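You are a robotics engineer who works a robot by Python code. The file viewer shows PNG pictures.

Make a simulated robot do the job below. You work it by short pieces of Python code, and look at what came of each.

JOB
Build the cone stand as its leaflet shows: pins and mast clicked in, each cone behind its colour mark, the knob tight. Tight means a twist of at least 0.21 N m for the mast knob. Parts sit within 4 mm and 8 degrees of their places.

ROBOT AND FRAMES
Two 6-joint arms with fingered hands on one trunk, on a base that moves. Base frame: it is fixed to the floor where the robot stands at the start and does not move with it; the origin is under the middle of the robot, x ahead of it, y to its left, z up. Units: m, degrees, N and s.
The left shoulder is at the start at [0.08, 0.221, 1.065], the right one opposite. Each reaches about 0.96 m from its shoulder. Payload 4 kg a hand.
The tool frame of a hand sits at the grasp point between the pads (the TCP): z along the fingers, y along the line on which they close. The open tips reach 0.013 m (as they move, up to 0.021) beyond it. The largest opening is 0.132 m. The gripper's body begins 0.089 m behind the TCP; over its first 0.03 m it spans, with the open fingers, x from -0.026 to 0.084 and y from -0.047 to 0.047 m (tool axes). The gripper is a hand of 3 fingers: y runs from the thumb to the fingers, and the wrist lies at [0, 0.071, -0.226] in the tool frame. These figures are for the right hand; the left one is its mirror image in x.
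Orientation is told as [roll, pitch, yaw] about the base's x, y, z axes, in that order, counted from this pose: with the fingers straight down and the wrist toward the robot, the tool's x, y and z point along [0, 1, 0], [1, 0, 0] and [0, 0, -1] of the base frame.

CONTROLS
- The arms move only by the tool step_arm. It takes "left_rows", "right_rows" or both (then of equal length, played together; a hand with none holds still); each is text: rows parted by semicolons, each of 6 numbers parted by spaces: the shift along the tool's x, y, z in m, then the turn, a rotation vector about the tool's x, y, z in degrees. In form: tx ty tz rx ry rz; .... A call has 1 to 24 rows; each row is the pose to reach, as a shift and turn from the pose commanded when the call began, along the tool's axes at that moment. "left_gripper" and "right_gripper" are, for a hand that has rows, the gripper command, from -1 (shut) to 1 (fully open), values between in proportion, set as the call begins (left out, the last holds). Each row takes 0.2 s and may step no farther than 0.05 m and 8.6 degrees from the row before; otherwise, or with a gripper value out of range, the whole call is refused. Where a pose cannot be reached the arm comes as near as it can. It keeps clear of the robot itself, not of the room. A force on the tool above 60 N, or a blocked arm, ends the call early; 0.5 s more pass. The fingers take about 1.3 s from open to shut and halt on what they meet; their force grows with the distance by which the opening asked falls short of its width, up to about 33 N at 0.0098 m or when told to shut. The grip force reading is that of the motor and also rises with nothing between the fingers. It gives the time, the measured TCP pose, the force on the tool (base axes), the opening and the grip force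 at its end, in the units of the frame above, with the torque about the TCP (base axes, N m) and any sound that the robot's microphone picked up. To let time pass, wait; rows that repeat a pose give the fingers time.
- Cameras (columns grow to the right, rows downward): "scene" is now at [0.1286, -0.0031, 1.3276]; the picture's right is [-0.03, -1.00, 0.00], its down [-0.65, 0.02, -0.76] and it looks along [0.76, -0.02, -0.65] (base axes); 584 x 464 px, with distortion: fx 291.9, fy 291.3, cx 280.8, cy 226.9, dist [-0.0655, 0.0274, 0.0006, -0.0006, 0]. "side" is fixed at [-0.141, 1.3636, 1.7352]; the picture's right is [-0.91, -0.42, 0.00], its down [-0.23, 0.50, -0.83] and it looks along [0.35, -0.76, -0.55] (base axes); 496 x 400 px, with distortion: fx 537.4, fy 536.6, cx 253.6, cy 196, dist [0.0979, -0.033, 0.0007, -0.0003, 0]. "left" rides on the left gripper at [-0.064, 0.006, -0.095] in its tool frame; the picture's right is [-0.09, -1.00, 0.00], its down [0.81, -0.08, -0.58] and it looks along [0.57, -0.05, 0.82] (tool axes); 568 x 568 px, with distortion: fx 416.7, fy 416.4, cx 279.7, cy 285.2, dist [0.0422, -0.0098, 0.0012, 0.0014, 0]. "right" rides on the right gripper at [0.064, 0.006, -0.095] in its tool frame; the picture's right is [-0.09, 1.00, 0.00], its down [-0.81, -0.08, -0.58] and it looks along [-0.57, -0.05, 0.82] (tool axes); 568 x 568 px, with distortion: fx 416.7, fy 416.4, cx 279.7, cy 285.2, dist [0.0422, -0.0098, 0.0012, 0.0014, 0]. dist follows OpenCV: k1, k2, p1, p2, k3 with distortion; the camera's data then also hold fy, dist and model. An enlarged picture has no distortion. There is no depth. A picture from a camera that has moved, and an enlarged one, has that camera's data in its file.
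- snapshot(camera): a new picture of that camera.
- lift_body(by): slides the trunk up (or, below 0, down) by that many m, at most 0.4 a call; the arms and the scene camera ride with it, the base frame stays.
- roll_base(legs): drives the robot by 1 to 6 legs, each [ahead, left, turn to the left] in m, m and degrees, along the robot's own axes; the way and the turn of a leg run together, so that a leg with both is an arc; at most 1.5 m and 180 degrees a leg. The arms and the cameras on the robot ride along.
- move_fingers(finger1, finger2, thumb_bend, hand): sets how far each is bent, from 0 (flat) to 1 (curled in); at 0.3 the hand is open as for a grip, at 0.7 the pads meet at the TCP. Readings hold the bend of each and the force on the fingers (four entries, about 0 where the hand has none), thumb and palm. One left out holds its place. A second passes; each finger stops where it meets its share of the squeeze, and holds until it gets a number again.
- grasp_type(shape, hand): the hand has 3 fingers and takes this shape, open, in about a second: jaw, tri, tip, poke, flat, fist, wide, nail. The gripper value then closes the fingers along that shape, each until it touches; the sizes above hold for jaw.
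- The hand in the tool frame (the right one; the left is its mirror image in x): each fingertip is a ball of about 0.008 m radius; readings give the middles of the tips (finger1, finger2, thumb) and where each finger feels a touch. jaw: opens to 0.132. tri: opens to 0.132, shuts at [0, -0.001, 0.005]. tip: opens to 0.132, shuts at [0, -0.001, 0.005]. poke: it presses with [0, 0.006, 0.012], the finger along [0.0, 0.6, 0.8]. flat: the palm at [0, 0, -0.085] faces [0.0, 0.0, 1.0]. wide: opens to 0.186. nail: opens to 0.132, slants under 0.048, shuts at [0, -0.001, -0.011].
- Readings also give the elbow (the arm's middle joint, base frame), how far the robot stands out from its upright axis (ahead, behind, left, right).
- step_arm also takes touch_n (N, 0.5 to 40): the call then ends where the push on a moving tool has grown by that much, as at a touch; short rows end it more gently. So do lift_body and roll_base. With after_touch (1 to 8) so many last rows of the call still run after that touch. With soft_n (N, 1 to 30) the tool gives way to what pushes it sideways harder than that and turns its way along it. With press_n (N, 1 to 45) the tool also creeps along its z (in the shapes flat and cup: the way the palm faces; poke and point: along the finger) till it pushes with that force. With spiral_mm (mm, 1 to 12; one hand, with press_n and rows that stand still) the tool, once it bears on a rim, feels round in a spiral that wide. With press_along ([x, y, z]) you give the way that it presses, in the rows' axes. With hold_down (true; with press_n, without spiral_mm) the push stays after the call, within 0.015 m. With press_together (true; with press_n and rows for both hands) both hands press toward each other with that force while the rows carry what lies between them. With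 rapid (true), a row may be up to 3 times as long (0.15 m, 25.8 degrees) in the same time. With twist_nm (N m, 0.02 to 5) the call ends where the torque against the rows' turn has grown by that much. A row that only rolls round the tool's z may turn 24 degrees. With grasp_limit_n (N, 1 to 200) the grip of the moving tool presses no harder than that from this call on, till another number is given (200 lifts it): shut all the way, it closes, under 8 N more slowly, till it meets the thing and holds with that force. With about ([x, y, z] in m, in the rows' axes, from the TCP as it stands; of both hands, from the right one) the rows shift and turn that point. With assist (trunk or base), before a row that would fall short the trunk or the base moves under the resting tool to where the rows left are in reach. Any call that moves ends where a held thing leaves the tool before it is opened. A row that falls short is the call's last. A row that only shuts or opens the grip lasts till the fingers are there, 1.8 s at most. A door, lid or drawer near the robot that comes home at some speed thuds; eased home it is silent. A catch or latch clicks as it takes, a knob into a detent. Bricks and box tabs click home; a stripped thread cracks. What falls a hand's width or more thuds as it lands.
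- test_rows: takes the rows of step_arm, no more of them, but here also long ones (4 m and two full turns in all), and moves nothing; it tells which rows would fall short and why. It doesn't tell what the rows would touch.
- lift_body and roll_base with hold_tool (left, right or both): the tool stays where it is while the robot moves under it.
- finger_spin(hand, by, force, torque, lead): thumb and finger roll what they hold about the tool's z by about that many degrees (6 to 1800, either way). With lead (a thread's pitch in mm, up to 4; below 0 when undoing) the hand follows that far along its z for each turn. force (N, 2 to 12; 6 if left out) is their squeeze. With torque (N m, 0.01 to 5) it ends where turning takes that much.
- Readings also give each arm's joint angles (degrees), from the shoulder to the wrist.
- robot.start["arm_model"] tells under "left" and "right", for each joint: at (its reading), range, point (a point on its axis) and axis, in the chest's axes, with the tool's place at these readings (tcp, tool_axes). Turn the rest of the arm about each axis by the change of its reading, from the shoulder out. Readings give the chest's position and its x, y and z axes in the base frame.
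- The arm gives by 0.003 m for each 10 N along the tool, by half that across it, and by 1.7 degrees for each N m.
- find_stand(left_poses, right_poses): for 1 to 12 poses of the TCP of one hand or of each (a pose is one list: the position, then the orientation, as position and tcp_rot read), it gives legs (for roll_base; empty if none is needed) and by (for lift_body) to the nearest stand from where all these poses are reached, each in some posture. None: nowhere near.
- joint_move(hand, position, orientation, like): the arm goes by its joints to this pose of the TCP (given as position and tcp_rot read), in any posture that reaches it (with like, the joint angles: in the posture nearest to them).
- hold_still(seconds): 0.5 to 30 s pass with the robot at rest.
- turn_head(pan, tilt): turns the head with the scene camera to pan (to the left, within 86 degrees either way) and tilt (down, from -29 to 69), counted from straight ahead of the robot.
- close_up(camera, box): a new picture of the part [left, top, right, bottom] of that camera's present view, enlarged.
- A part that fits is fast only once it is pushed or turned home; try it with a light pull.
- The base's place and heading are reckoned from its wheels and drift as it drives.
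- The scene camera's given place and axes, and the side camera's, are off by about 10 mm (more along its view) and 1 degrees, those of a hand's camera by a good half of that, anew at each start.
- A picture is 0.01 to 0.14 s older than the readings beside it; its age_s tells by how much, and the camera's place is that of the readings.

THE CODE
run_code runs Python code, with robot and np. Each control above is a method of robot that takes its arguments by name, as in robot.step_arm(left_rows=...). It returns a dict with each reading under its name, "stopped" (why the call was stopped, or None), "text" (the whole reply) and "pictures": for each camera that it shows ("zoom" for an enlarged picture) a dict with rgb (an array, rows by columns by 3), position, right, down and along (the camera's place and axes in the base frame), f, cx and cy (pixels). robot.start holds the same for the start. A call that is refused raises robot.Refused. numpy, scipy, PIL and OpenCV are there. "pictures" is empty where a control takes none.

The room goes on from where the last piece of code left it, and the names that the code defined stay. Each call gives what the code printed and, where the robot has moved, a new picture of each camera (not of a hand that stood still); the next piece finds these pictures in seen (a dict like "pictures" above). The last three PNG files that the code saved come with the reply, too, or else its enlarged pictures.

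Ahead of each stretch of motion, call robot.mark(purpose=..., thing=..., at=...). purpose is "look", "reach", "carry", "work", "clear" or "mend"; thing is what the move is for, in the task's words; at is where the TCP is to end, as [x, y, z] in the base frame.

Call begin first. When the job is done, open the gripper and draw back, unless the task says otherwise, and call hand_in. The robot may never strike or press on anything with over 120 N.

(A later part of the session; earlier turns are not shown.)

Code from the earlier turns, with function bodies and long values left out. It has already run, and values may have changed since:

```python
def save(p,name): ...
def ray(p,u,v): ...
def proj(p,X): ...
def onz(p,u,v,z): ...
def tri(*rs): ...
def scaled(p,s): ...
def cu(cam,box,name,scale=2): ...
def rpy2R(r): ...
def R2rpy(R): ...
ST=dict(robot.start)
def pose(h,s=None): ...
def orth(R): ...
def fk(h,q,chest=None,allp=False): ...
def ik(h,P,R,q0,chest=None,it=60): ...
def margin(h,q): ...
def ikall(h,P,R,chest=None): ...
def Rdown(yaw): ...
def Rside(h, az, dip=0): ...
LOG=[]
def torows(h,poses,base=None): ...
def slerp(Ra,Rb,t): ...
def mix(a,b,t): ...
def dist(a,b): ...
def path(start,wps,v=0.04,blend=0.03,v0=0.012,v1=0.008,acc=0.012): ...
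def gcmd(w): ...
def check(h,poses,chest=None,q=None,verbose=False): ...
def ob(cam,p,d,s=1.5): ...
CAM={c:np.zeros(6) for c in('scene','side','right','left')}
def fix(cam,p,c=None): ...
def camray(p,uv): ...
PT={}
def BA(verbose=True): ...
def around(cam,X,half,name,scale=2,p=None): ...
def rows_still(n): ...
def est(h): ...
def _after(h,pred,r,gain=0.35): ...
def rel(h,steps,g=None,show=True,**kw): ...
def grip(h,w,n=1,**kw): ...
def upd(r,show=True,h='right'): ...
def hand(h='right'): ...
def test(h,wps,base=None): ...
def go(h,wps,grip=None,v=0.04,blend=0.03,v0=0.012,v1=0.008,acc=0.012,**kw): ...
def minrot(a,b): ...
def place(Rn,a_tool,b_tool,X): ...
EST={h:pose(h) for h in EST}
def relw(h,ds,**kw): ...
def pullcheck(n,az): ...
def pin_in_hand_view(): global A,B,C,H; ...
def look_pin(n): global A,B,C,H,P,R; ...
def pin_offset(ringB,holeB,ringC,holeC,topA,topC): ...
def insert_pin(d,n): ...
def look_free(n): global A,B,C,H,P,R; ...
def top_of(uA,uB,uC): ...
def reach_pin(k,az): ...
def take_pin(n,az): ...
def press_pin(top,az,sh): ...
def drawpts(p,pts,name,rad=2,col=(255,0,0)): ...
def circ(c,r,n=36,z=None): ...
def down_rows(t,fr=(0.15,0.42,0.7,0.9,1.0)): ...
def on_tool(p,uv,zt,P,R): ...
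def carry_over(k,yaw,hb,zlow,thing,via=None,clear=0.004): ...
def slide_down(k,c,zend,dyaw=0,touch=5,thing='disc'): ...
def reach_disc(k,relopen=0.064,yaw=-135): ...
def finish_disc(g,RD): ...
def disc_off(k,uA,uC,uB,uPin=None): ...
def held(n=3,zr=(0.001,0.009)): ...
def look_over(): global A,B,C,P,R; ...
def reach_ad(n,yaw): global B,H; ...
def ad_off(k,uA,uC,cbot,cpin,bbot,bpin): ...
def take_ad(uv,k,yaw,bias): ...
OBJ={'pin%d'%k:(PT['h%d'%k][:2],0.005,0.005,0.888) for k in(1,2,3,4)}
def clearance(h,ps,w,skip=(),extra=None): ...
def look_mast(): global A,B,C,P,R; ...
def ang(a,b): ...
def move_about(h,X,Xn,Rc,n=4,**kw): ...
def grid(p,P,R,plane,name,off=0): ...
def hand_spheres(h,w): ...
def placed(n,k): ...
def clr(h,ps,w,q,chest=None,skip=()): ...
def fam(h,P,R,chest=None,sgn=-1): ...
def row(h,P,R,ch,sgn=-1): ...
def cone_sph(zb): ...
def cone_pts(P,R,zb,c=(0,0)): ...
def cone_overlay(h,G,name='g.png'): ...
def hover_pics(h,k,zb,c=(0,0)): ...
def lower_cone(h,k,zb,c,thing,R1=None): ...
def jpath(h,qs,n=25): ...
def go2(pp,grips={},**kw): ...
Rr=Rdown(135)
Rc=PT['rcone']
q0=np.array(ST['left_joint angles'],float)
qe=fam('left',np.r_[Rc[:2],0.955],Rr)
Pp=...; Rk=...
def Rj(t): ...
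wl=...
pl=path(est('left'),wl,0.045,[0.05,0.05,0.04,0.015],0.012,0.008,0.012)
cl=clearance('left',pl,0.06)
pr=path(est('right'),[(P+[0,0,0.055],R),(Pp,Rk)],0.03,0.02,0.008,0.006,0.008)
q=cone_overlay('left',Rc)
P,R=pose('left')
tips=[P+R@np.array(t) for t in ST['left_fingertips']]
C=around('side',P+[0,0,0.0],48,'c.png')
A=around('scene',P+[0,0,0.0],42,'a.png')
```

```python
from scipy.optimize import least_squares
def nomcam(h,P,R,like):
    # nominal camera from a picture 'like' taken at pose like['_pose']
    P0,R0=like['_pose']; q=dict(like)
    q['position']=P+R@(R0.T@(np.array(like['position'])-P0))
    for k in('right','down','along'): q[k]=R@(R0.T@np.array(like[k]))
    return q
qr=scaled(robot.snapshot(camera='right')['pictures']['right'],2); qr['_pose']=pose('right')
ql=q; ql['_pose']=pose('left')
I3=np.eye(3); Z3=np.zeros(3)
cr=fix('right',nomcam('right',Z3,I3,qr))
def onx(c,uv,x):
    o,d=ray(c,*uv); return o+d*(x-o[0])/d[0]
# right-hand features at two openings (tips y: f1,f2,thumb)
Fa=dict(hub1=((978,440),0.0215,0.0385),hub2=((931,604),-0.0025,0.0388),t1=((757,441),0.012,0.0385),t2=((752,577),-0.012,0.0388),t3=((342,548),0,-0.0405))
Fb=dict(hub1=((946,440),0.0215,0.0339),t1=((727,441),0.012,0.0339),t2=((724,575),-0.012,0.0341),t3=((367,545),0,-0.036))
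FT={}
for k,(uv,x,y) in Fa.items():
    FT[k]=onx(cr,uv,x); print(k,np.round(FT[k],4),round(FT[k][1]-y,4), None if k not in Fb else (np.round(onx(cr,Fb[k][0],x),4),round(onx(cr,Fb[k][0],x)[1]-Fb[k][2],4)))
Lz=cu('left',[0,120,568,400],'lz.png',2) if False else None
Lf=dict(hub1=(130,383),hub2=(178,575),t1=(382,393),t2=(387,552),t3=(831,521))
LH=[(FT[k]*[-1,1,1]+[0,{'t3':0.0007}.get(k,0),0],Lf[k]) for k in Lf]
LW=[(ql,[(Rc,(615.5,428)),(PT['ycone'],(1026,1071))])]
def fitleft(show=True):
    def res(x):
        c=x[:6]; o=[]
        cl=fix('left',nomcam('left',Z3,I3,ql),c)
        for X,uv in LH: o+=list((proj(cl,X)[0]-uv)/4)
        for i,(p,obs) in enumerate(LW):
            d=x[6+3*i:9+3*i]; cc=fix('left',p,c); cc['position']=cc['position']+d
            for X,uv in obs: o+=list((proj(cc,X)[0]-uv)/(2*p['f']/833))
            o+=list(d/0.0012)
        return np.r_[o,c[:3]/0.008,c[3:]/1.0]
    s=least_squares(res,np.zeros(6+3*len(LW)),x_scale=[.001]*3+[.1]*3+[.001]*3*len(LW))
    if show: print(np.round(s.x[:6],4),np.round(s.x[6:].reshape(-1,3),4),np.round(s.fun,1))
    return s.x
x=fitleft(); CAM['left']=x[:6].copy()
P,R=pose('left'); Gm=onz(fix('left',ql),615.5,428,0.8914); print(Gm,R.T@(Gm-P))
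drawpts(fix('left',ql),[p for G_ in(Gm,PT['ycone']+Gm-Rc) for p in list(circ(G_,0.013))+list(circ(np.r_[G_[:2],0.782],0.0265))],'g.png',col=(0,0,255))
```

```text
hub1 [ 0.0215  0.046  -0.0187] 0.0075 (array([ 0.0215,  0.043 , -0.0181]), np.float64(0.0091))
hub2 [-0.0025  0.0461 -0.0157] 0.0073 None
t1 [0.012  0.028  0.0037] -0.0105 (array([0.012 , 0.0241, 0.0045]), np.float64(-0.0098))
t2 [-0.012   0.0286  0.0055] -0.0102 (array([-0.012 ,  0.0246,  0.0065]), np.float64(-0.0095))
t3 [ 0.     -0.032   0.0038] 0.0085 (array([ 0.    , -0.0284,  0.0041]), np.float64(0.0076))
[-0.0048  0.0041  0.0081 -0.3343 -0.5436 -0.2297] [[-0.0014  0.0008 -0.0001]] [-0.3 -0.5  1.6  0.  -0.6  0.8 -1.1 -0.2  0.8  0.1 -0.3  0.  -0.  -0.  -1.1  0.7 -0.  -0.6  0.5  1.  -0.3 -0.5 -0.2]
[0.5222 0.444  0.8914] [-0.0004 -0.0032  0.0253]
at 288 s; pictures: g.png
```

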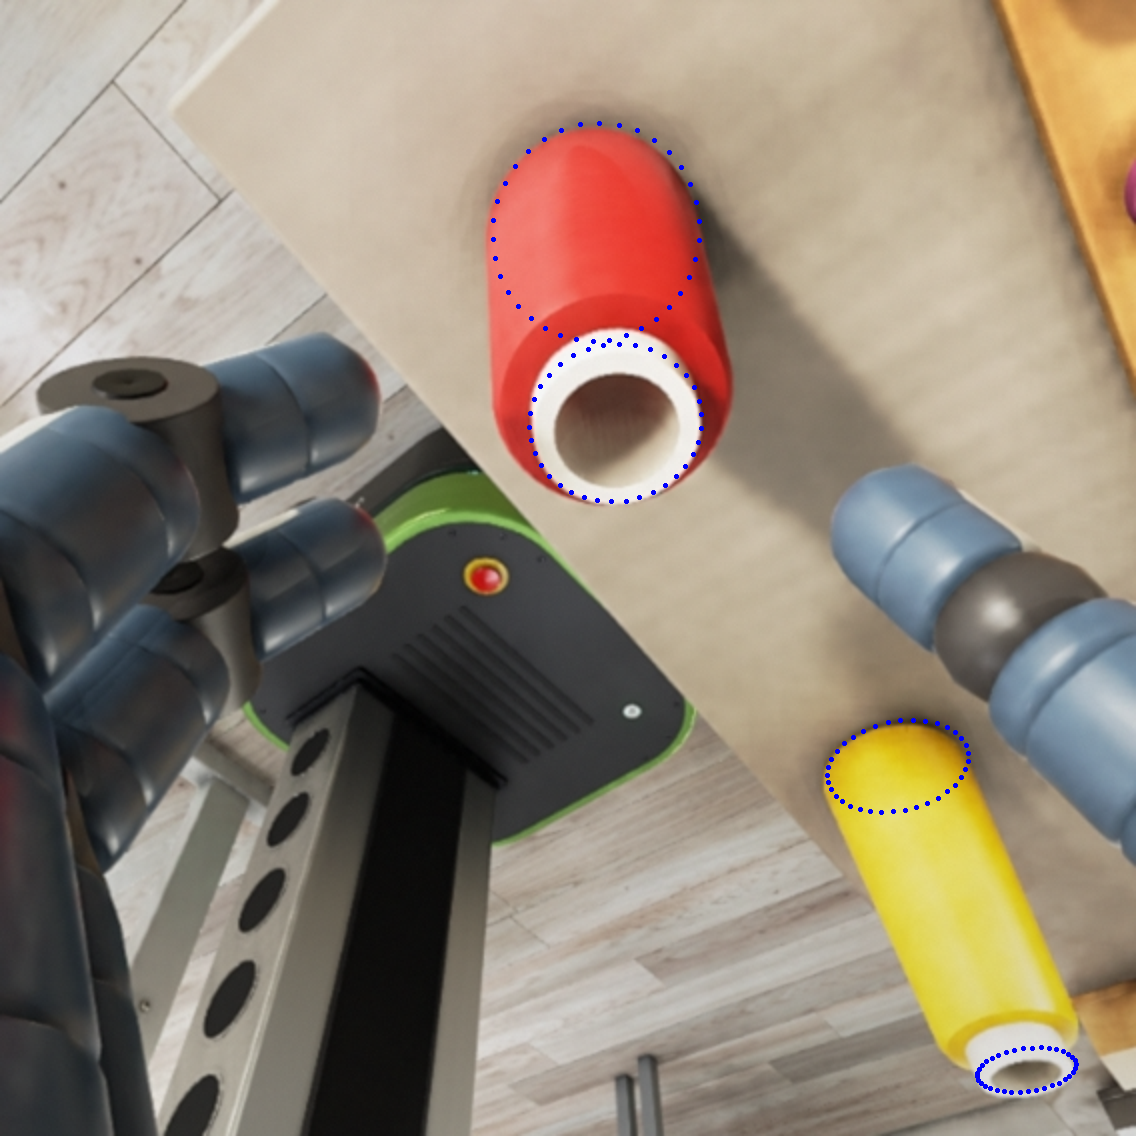

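```python
def heldh(h,n=3,zr=(0.001,0.009)):
    t=LOG[-1].get(h+'_touch'); assert t and sum(x is not None for x in t)>=n and all(zr[0]<x[2]<zr[1] for x in t if x is not None),t
tg=np.r_[Gm[:2],0.872]-Rr@[0.0005,0.0005,0]
robot.mark(purpose='reach',thing='red cone',at=tg.tolist())
r=go('left',[(np.r_[tg[:2],0.897],Rr),(tg,Rr)],grip=0.05,v0=0.012,v1=0.005,acc=0.008,blend=0.01)
r=grip('left',0.0,n=3,grasp_limit_n=8); hand('left'); heldh('left')
q=cone_overlay('left',Gm)
P,R=pose('left'); zb=P[2]-0.782
Rp=Rdown(110); hov=np.r_[PT['h2'][:2],0.8873+0.007+zb]
P,R=est('left')
wps=[(P+[0,-0.004,0.126],Rdown(139)),(np.array([0.495,0.2,1.003]),Rdown(132)),(np.array([0.495,-0.08,0.998]),Rdown(112)),(np.r_[hov[:2],0.995],Rp),(hov,Rp)]
kw=dict(v=0.048,blend=[0.06,0.08,0.05,0.008],v0=0.008,acc=0.012,v1=0.005)
ps=path(est('left'),wps,**kw); c=clearance('left',ps,0.034,skip=('rcone',),extra=cone_sph(zb)); t=test('left',ps[-24:]); print(len(ps),c,check('left',ps),t)
print(clr('left',[(np.r_[hov[:2],0.8072+zb+dz],Rp) for dz in (0,0.01,0.03,0.06)],0.047,fam('left',hov,Rp),skip=('pin2','rcone')))
```

```text
t 288.9 stop: None | P [0.5219, 0.4445, 0.8717] [0.0, 0.0, 134.9] F [0.1, -0.3, 0.6]  T [-0.02, 0.01, 0.0] open 0.05 gf 0.0
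t 290.8 stop: None | P [0.522, 0.4444, 0.8719] [-0.1, 0.0, 134.9] F [0.2, -0.4, 0.2] [0.12, 0.1, -0.07] T [-0.05, -0.01, -0.01] open 0.0336 gf 6.4
{'finger forces': [3.3, 2.4, 0.1, 0.0, 5.8, 0.0], 'fingertips': [[-0.0117, 0.0245, 0.0046], [0.0123, 0.0228, 0.0053], [-0.0002, -0.0269, 0.0036]], 'touch': [[-0.0091, 0.0196, 0.0057], [0.0076, 0.0181, 0.0059], [-0.001, -0.0185, 0.0049]], 'joint angles': [35.1, 15.5, 0.0, 90.1, 39.6, -95.5, 107.5]} chest [0.0027, 0.0003, 1.3933]
20 {'pin1': (0.0182, 16, 56), 'pin2': (0.0063, 19, 50), 'mast': (0.0141, 18, 32), 'green': (0.0264, 19, 63), 'ycone': (0.02, 7, 65)} {'n': 20, 'margin': 7, 'err': np.float64(0.0), 'jump': 7, 'q': array([-42.,  29.,   0.,  88.,  18., -81., 155.])} every row is in reach
{'pin1': (0.0223, 0, 1), 'mast': (0.0102, 0, 36), 'green': (0.0092, 0, 28), 'greent': (0.0132, 0, 29)}
at 291 s; pictures: scene, left, side, g.png
```

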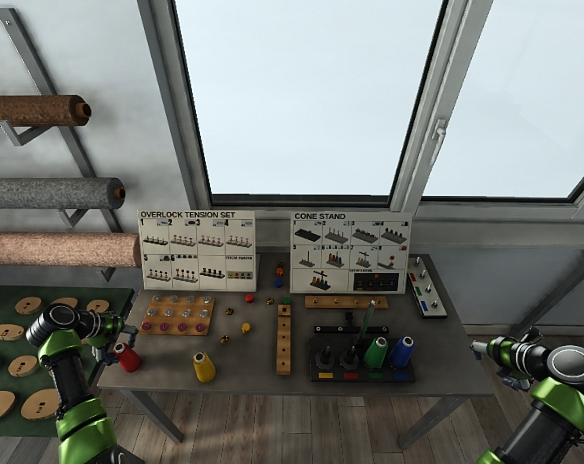

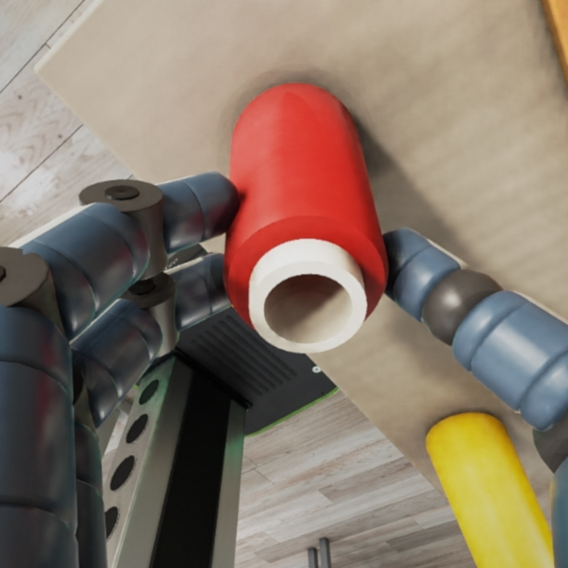

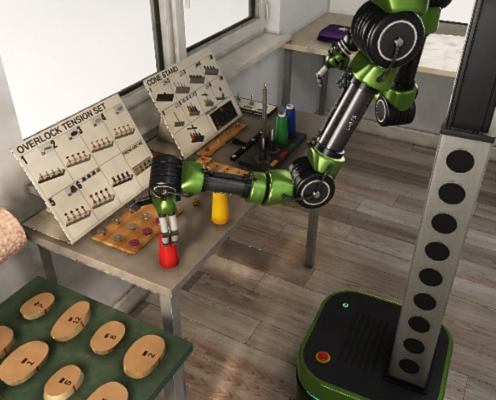

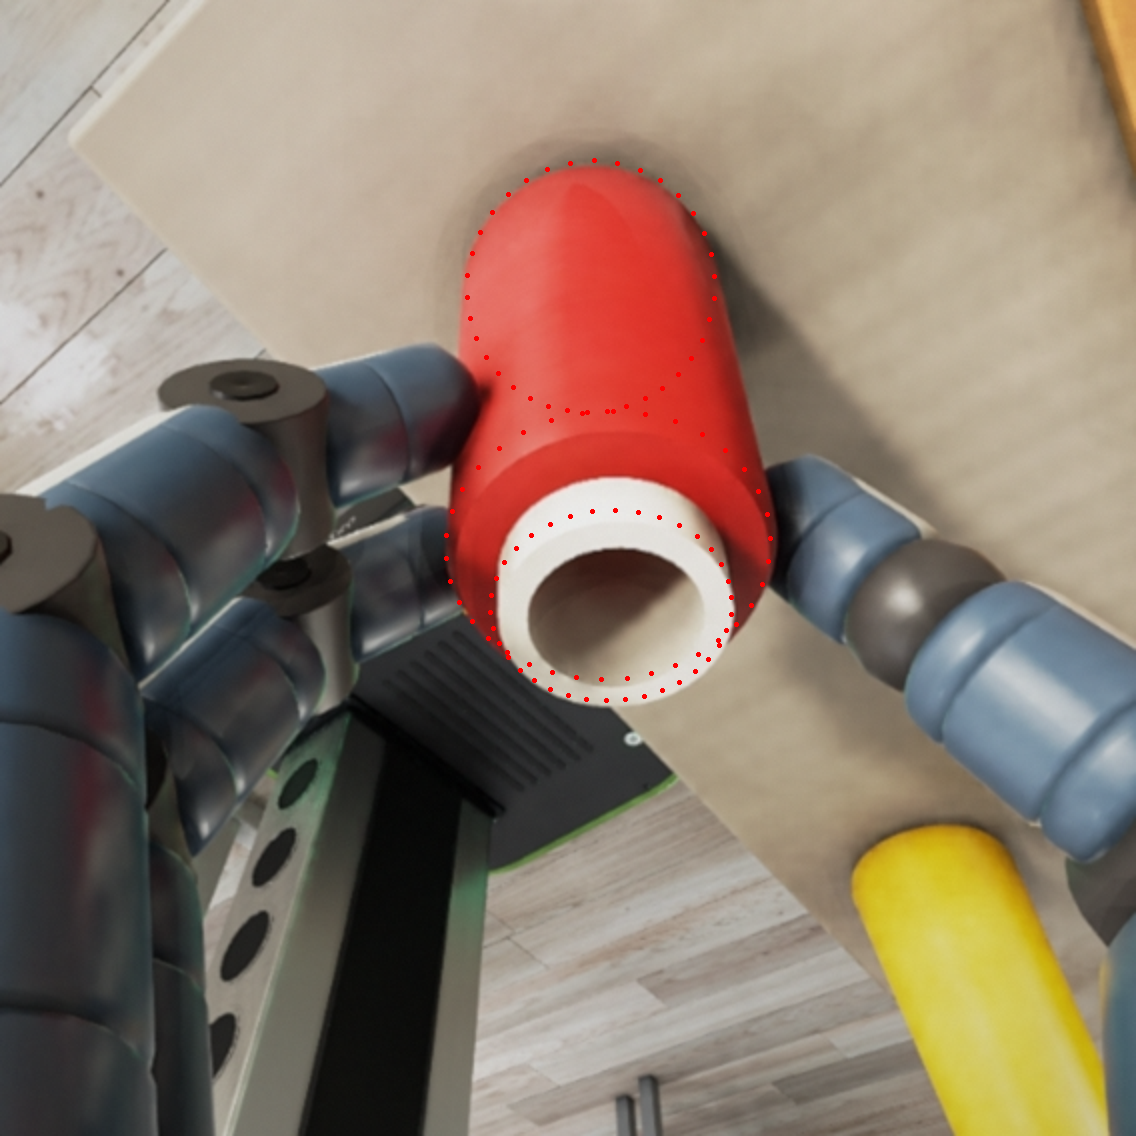

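```python
robot.mark(purpose='carry',thing='red cone',at=[hov[0],hov[1],0.8072+zb])
r=go('left',wps,**kw); hand('left')
ql2=scaled(robot.snapshot(camera='left')['pictures']['left'],2); ql2['_pose']=pose('left')
drawpts(fix('left',ql2),[PT[k] for k in('e1','e2','e3','e4','barhole','T1','stud')]+list(circ(np.r_[PT['h2'][:2],0.8072],0.03))+list(circ(np.r_[PT['h1'][:2],0.8072],0.03)),'g.png',col=(255,0,255))
A,C=hover_pics('left',2,zb)
```

```text
t 296.0 stop: None | P [0.5043, -0.2076, 0.9838] [0.3, 0.0, 110.2] F [0.0, 0.4, -1.0]  T [0.01, 0.03, -0.02] open 0.0336 gf 7.7
{'finger forces': [4.0, 3.0, 0.0, 0.0, 6.8, 0.0], 'fingertips': [[-0.0117, 0.0245, 0.0046], [0.0123, 0.0228, 0.0053], [-0.0002, -0.0269, 0.0036]], 'touch': [[-0.0091, 0.0196, 0.0055], [0.0078, 0.018, 0.0044], [0.0, -0.0196, 0.0043]], 'joint angles': [-42.1, 29.3, 0.0, 88.4, 17.7, -81.5, 155.4]} chest [0.0038, -0.0015, 1.3937]
at 296 s; pictures: scene, left, side, g.png, a.png, c.png
```

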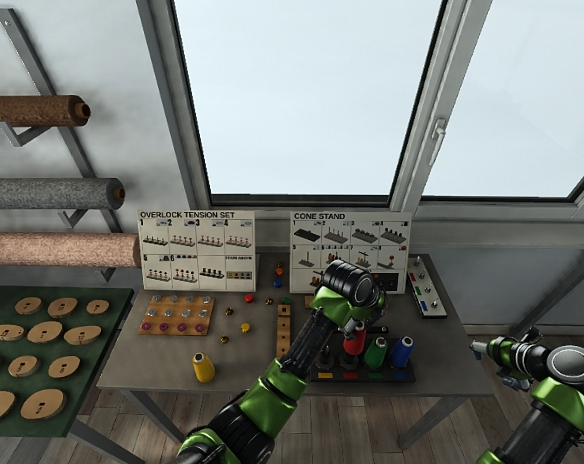

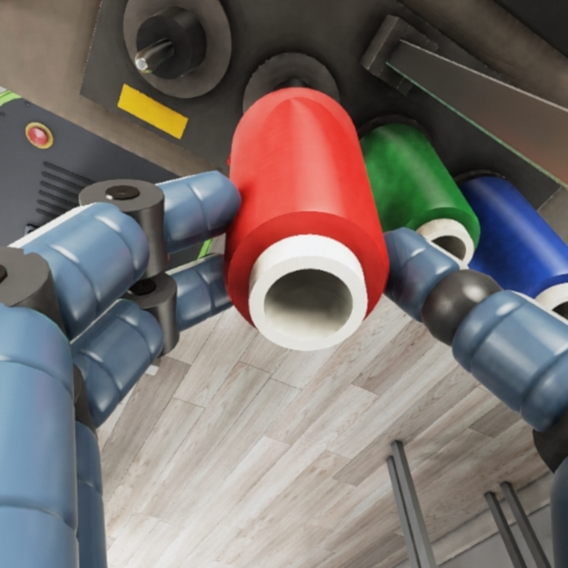

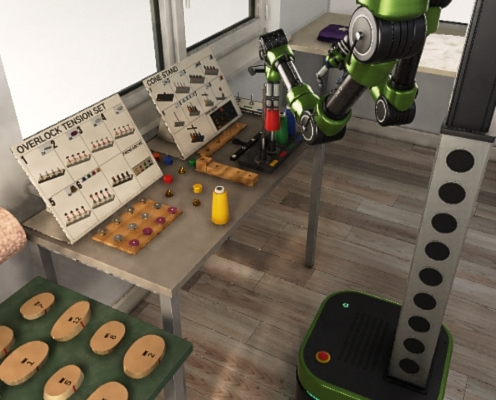

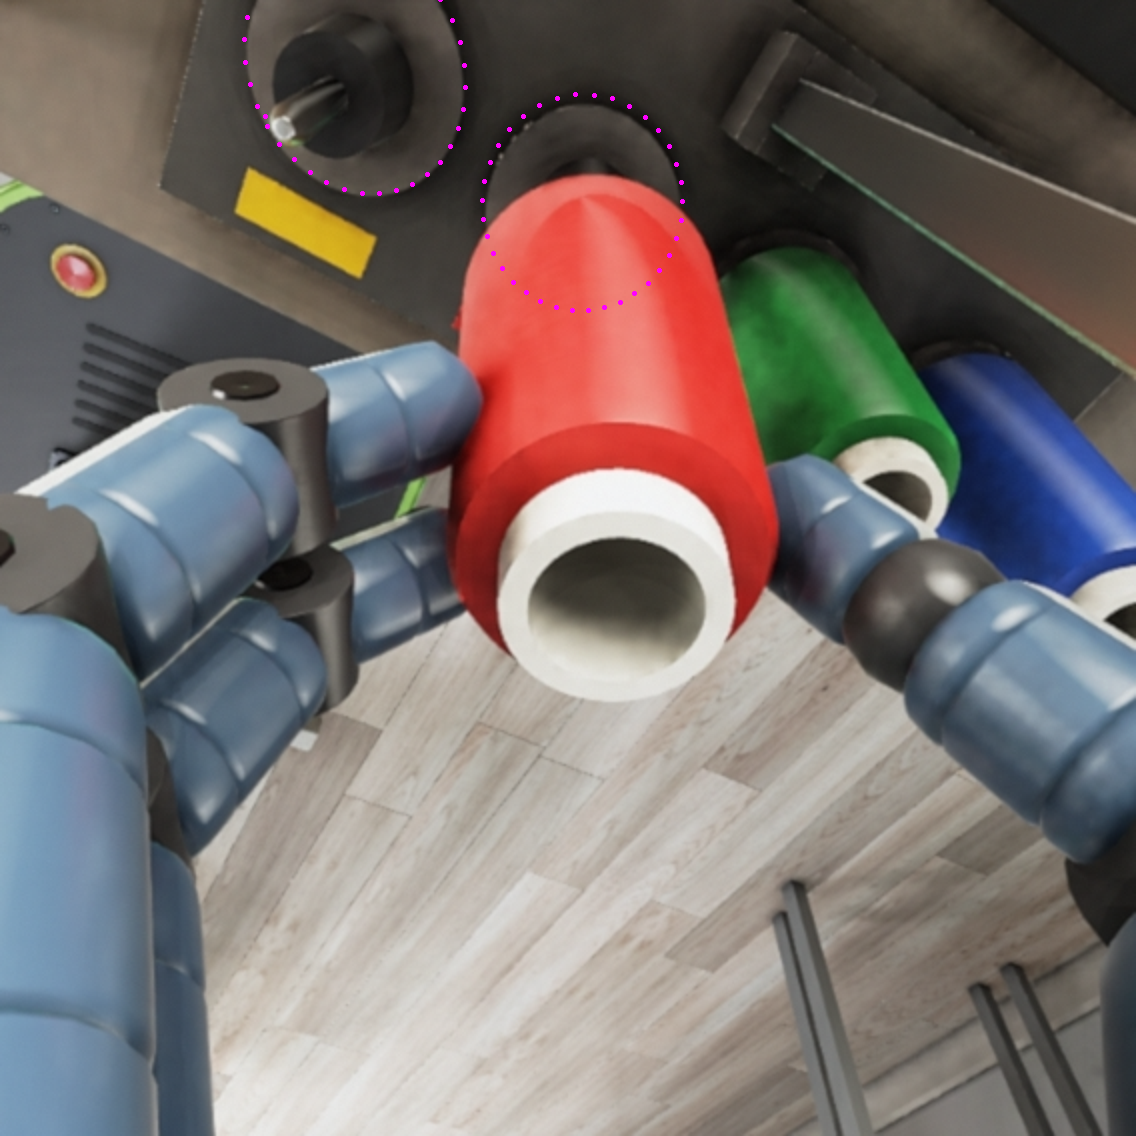

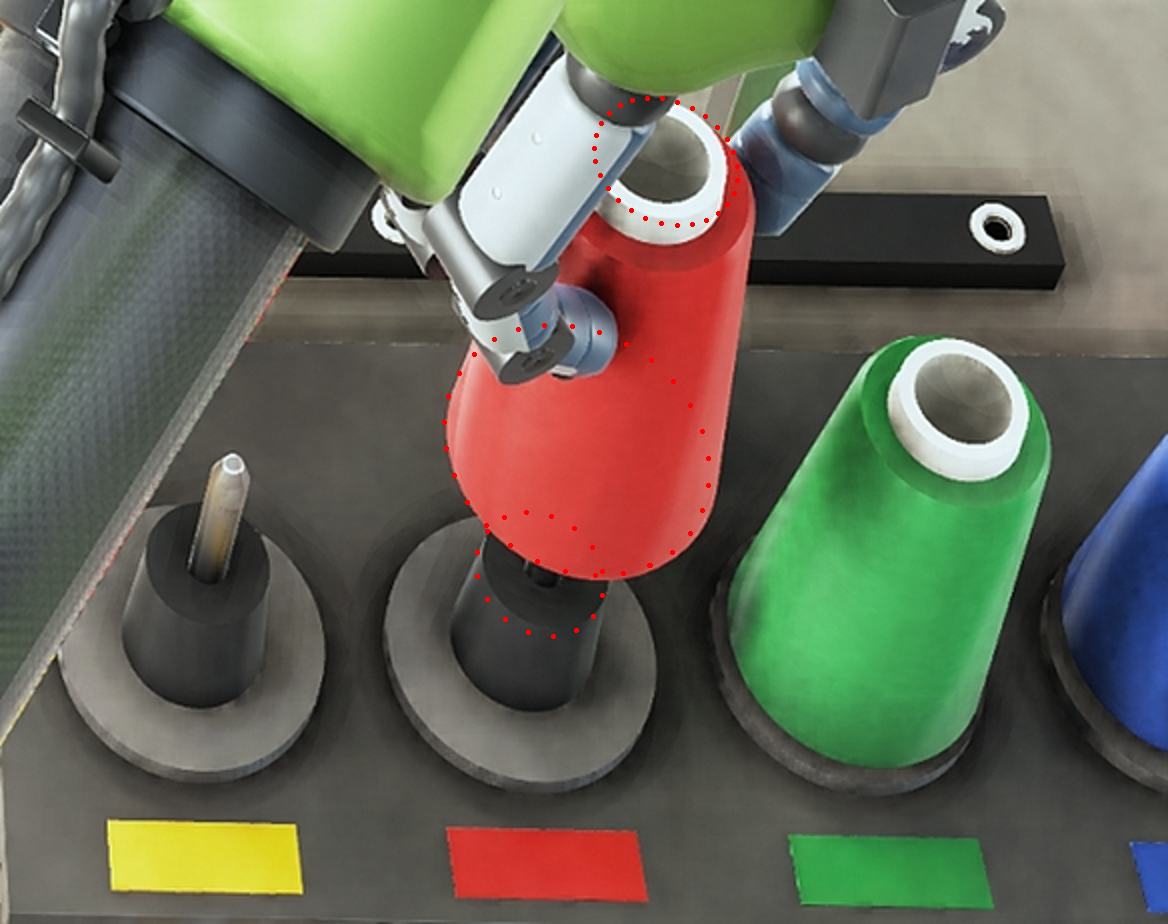

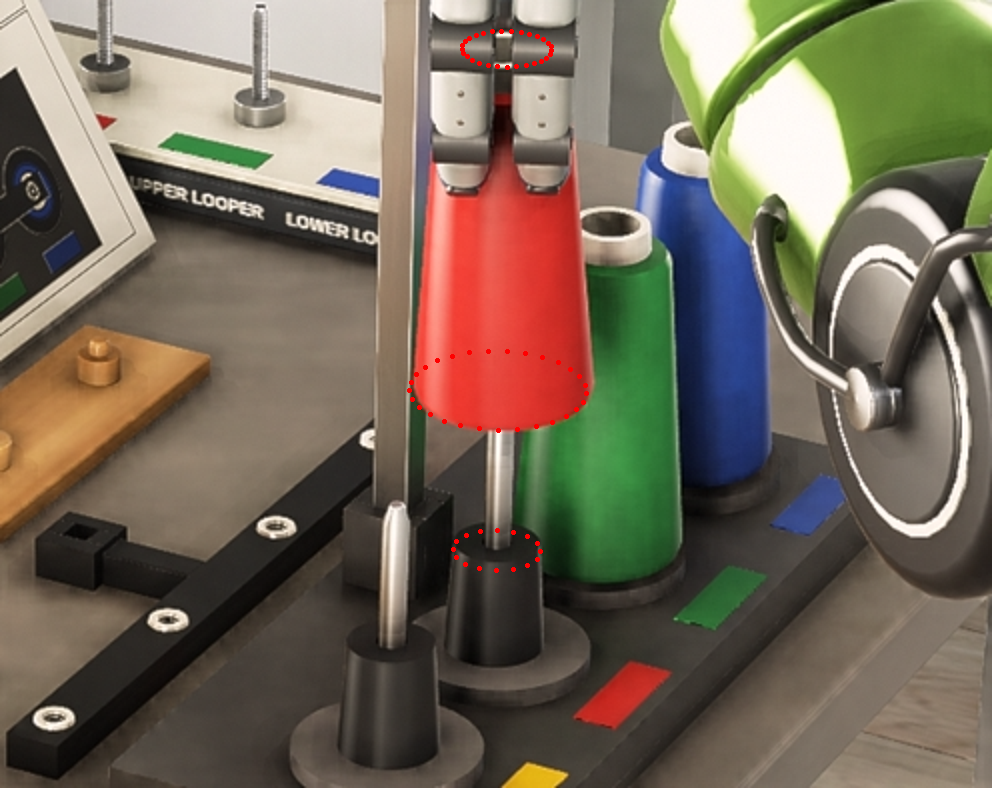

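```python
r=lower_cone('left',2,zb,(0.0003,-0.0005),'red cone')
```

```text
t 300.4 stop: stopped in row 11 (left hand): the force on the tool changed by as much as was asked; the commanded pose now lies on the row's line, as far along as the tool got | P [0.5042, -0.2079, 0.9] [0.3, 0.0, 110.2] F [-0.2, 0.2, 0.7]  T [-0.03, 0.0, 0.04] open 0.0344 gf 8.6
    {'stopped in row 11 (left hand)': "the force on the tool changed by as much as was asked; the commanded pose now lies on the row's line, as far along as the tool got"}
bottom z 0.8101 [ 0.5042 -0.2079  0.9   ] [-0.2, 0.2, 0.7]
{'finger forces': [5.3, 3.4, 0.0, 0.1, 8.4, 0.0], 'fingertips': [[-0.0117, 0.0245, 0.0046], [0.0123, 0.0228, 0.0053], [-0.0002, -0.0269, 0.0036]], 'touch': [[-0.0096, 0.0192, 0.0045], [0.0094, 0.0186, 0.005], [-0.001, -0.0194, 0.0042]], 'joint angles': [-42.2, 25.8, 0.0, 79.4, 18.7, -69.6, 151.5]} chest [0.0038, -0.0015, 1.3937]
at 300 s; pictures: scene, left, side, a.png, c.png
```

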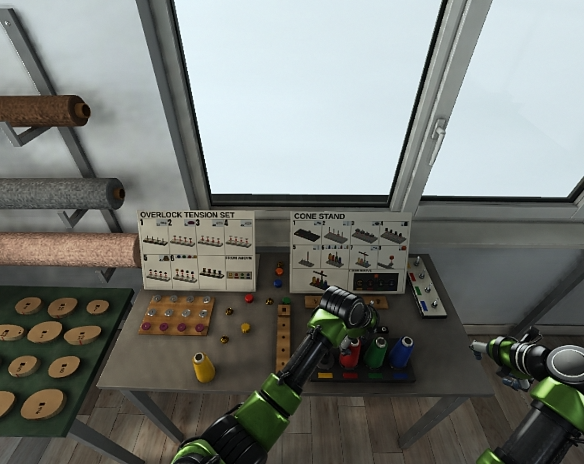

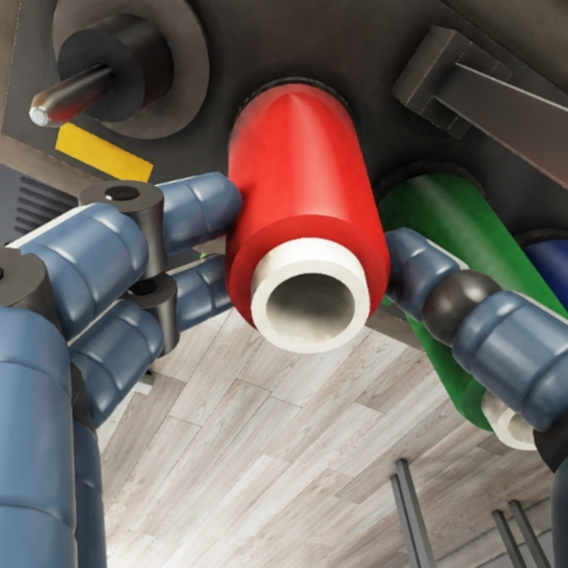

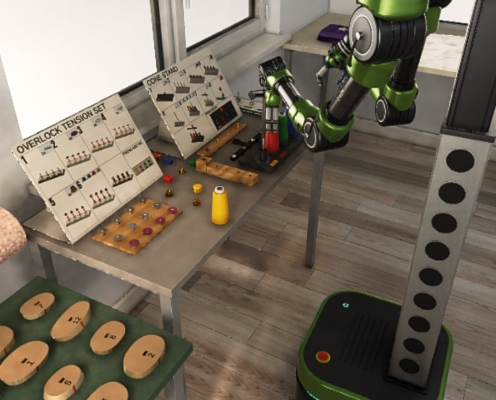

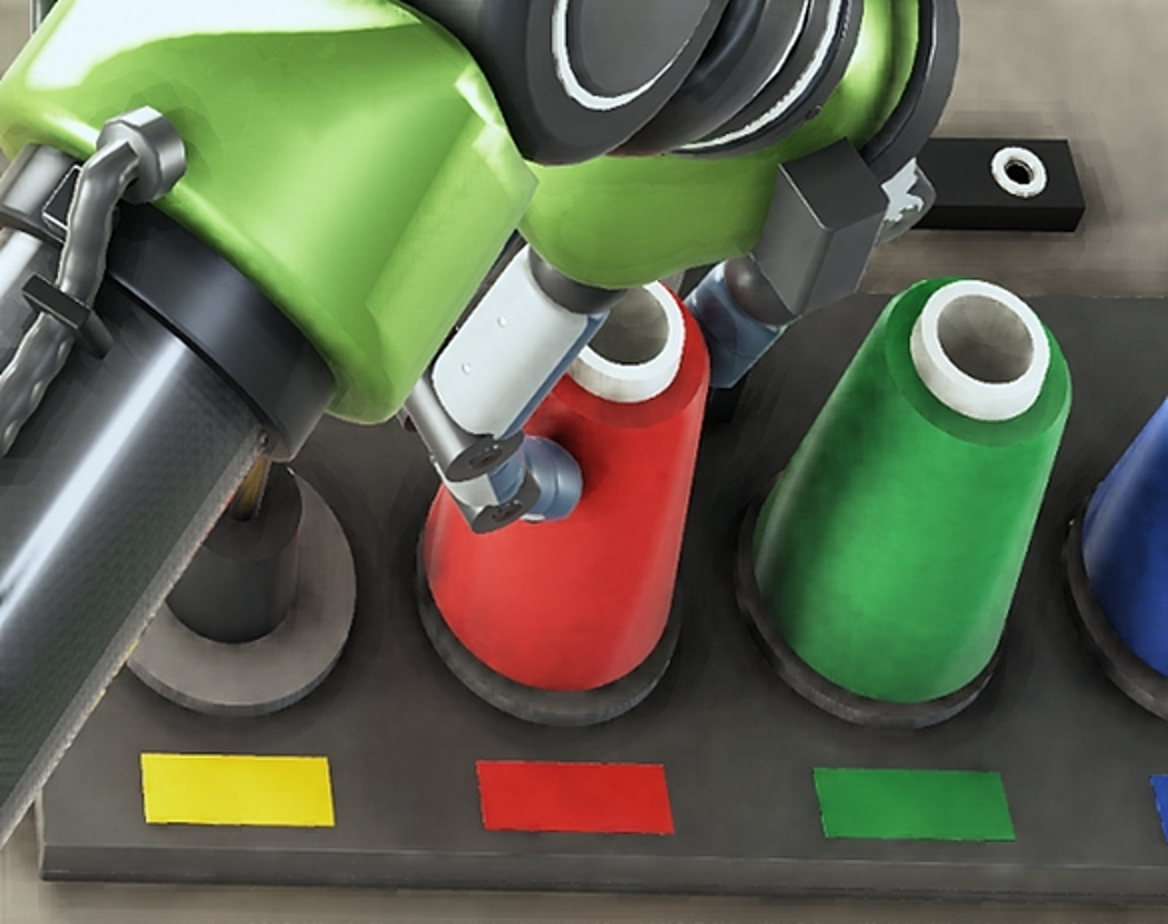

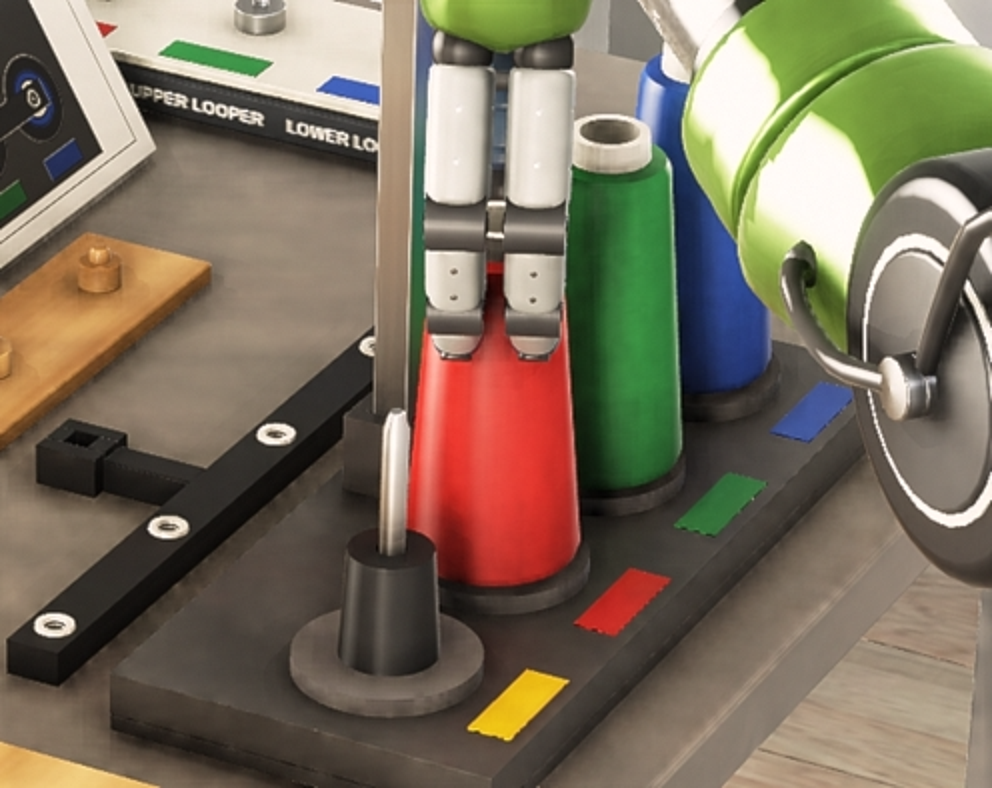

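```python
ql3=scaled(robot.snapshot(camera='left')['pictures']['left'],2); ql3['_pose']=pose('left')
placed('rcone',2); OBJ.pop('pin2',None)
P,R=est('left'); Y=PT['ycone']; Ry=Rdown(128)
wps=[(P+[-0.001,0.001,0.052],R),(np.array([0.495,-0.05,0.955]),Rdown(116)),(np.r_[Y[:2]+[0,-0.01],0.95],Ry),(np.r_[Y[:2],0.915],Ry)]
kw=dict(v=0.048,blend=[0.016,0.08,0.025],v0=0.008,acc=0.012,v1=0.008)
ps=path(est('left'),wps,**kw); c=clearance('left',ps,0.049); t=test('left',ps); print(len(ps),c,check('left',ps),t)
assert 'every row' in t and min(v[0] for v in c.values())>0.003
robot.mark(purpose='clear',thing='red cone',at=wps[0][0].tolist())
grip('left',0.049)
robot.mark(purpose='reach',thing='yellow cone',at=[Y[0],Y[1],0.872])
r=go('left',wps,**kw); hand('left')
q=cone_overlay('left',Y); q['_pose']=pose('left')
tops=[p for k in (2,3,4) for p in circ(np.r_[PT['h%d'%k][:2],0.9166],0.013,20)]
A=around('scene',[0.5,-0.26,0.87],48,'a.png'); drawpts(fix('scene',A),tops,'a.png',col=(255,0,255))
C=around('side',[0.5,-0.26,0.87],42,'c.png'); drawpts(fix('side',C),tops,'c.png',col=(255,0,255))
```

```text
14 {'pin1': (0.0254, 0, 0), 'mast': (0.0088, 0, 36), 'green': (0.0145, 0, 28), 'ycone': (0.0155, 13, 24), 'rcone': (0.0062, 0, 24), 'greent': (0.0154, 0, 28), 'rconet': (0.0121, 0, 24)} {'n': 14, 'margin': 18, 'err': np.float64(0.0), 'jump': 7, 'q': array([  8.,   1.,   0., 116.,  34., -93., 129.])} every row is in reach
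t 301.5 stop: None | P [0.504, -0.2077, 0.8997] [0.3, -0.1, 110.2] F [-0.8, -0.1, 0.8] [-0.49, -0.1, 0.56] T [-0.01, 0.02, 0.02] open 0.0484 gf 0.0
t 305.5 stop: None | P [0.4894, 0.2131, 0.9141] [-0.4, 0.0, 127.8] F [0.4, 0.4, -1.2]  T [0.02, -0.01, 0.0] open 0.0489 gf 0.1
{'finger forces': [0.1, 0.0, 0.0, 0.0, 0.0, 0.0], 'fingertips': [[-0.0119, 0.0324, 0.0049], [0.0111, 0.0318, 0.0045], [-0.0002, -0.0327, 0.004]], 'joint angles': [7.5, 0.9, 0.0, 116.0, 33.7, -92.9, 129.2]} chest [0.0026, -0.002, 1.3935]
at 306 s; pictures: scene, left, side, g.png, a.png, c.png
```

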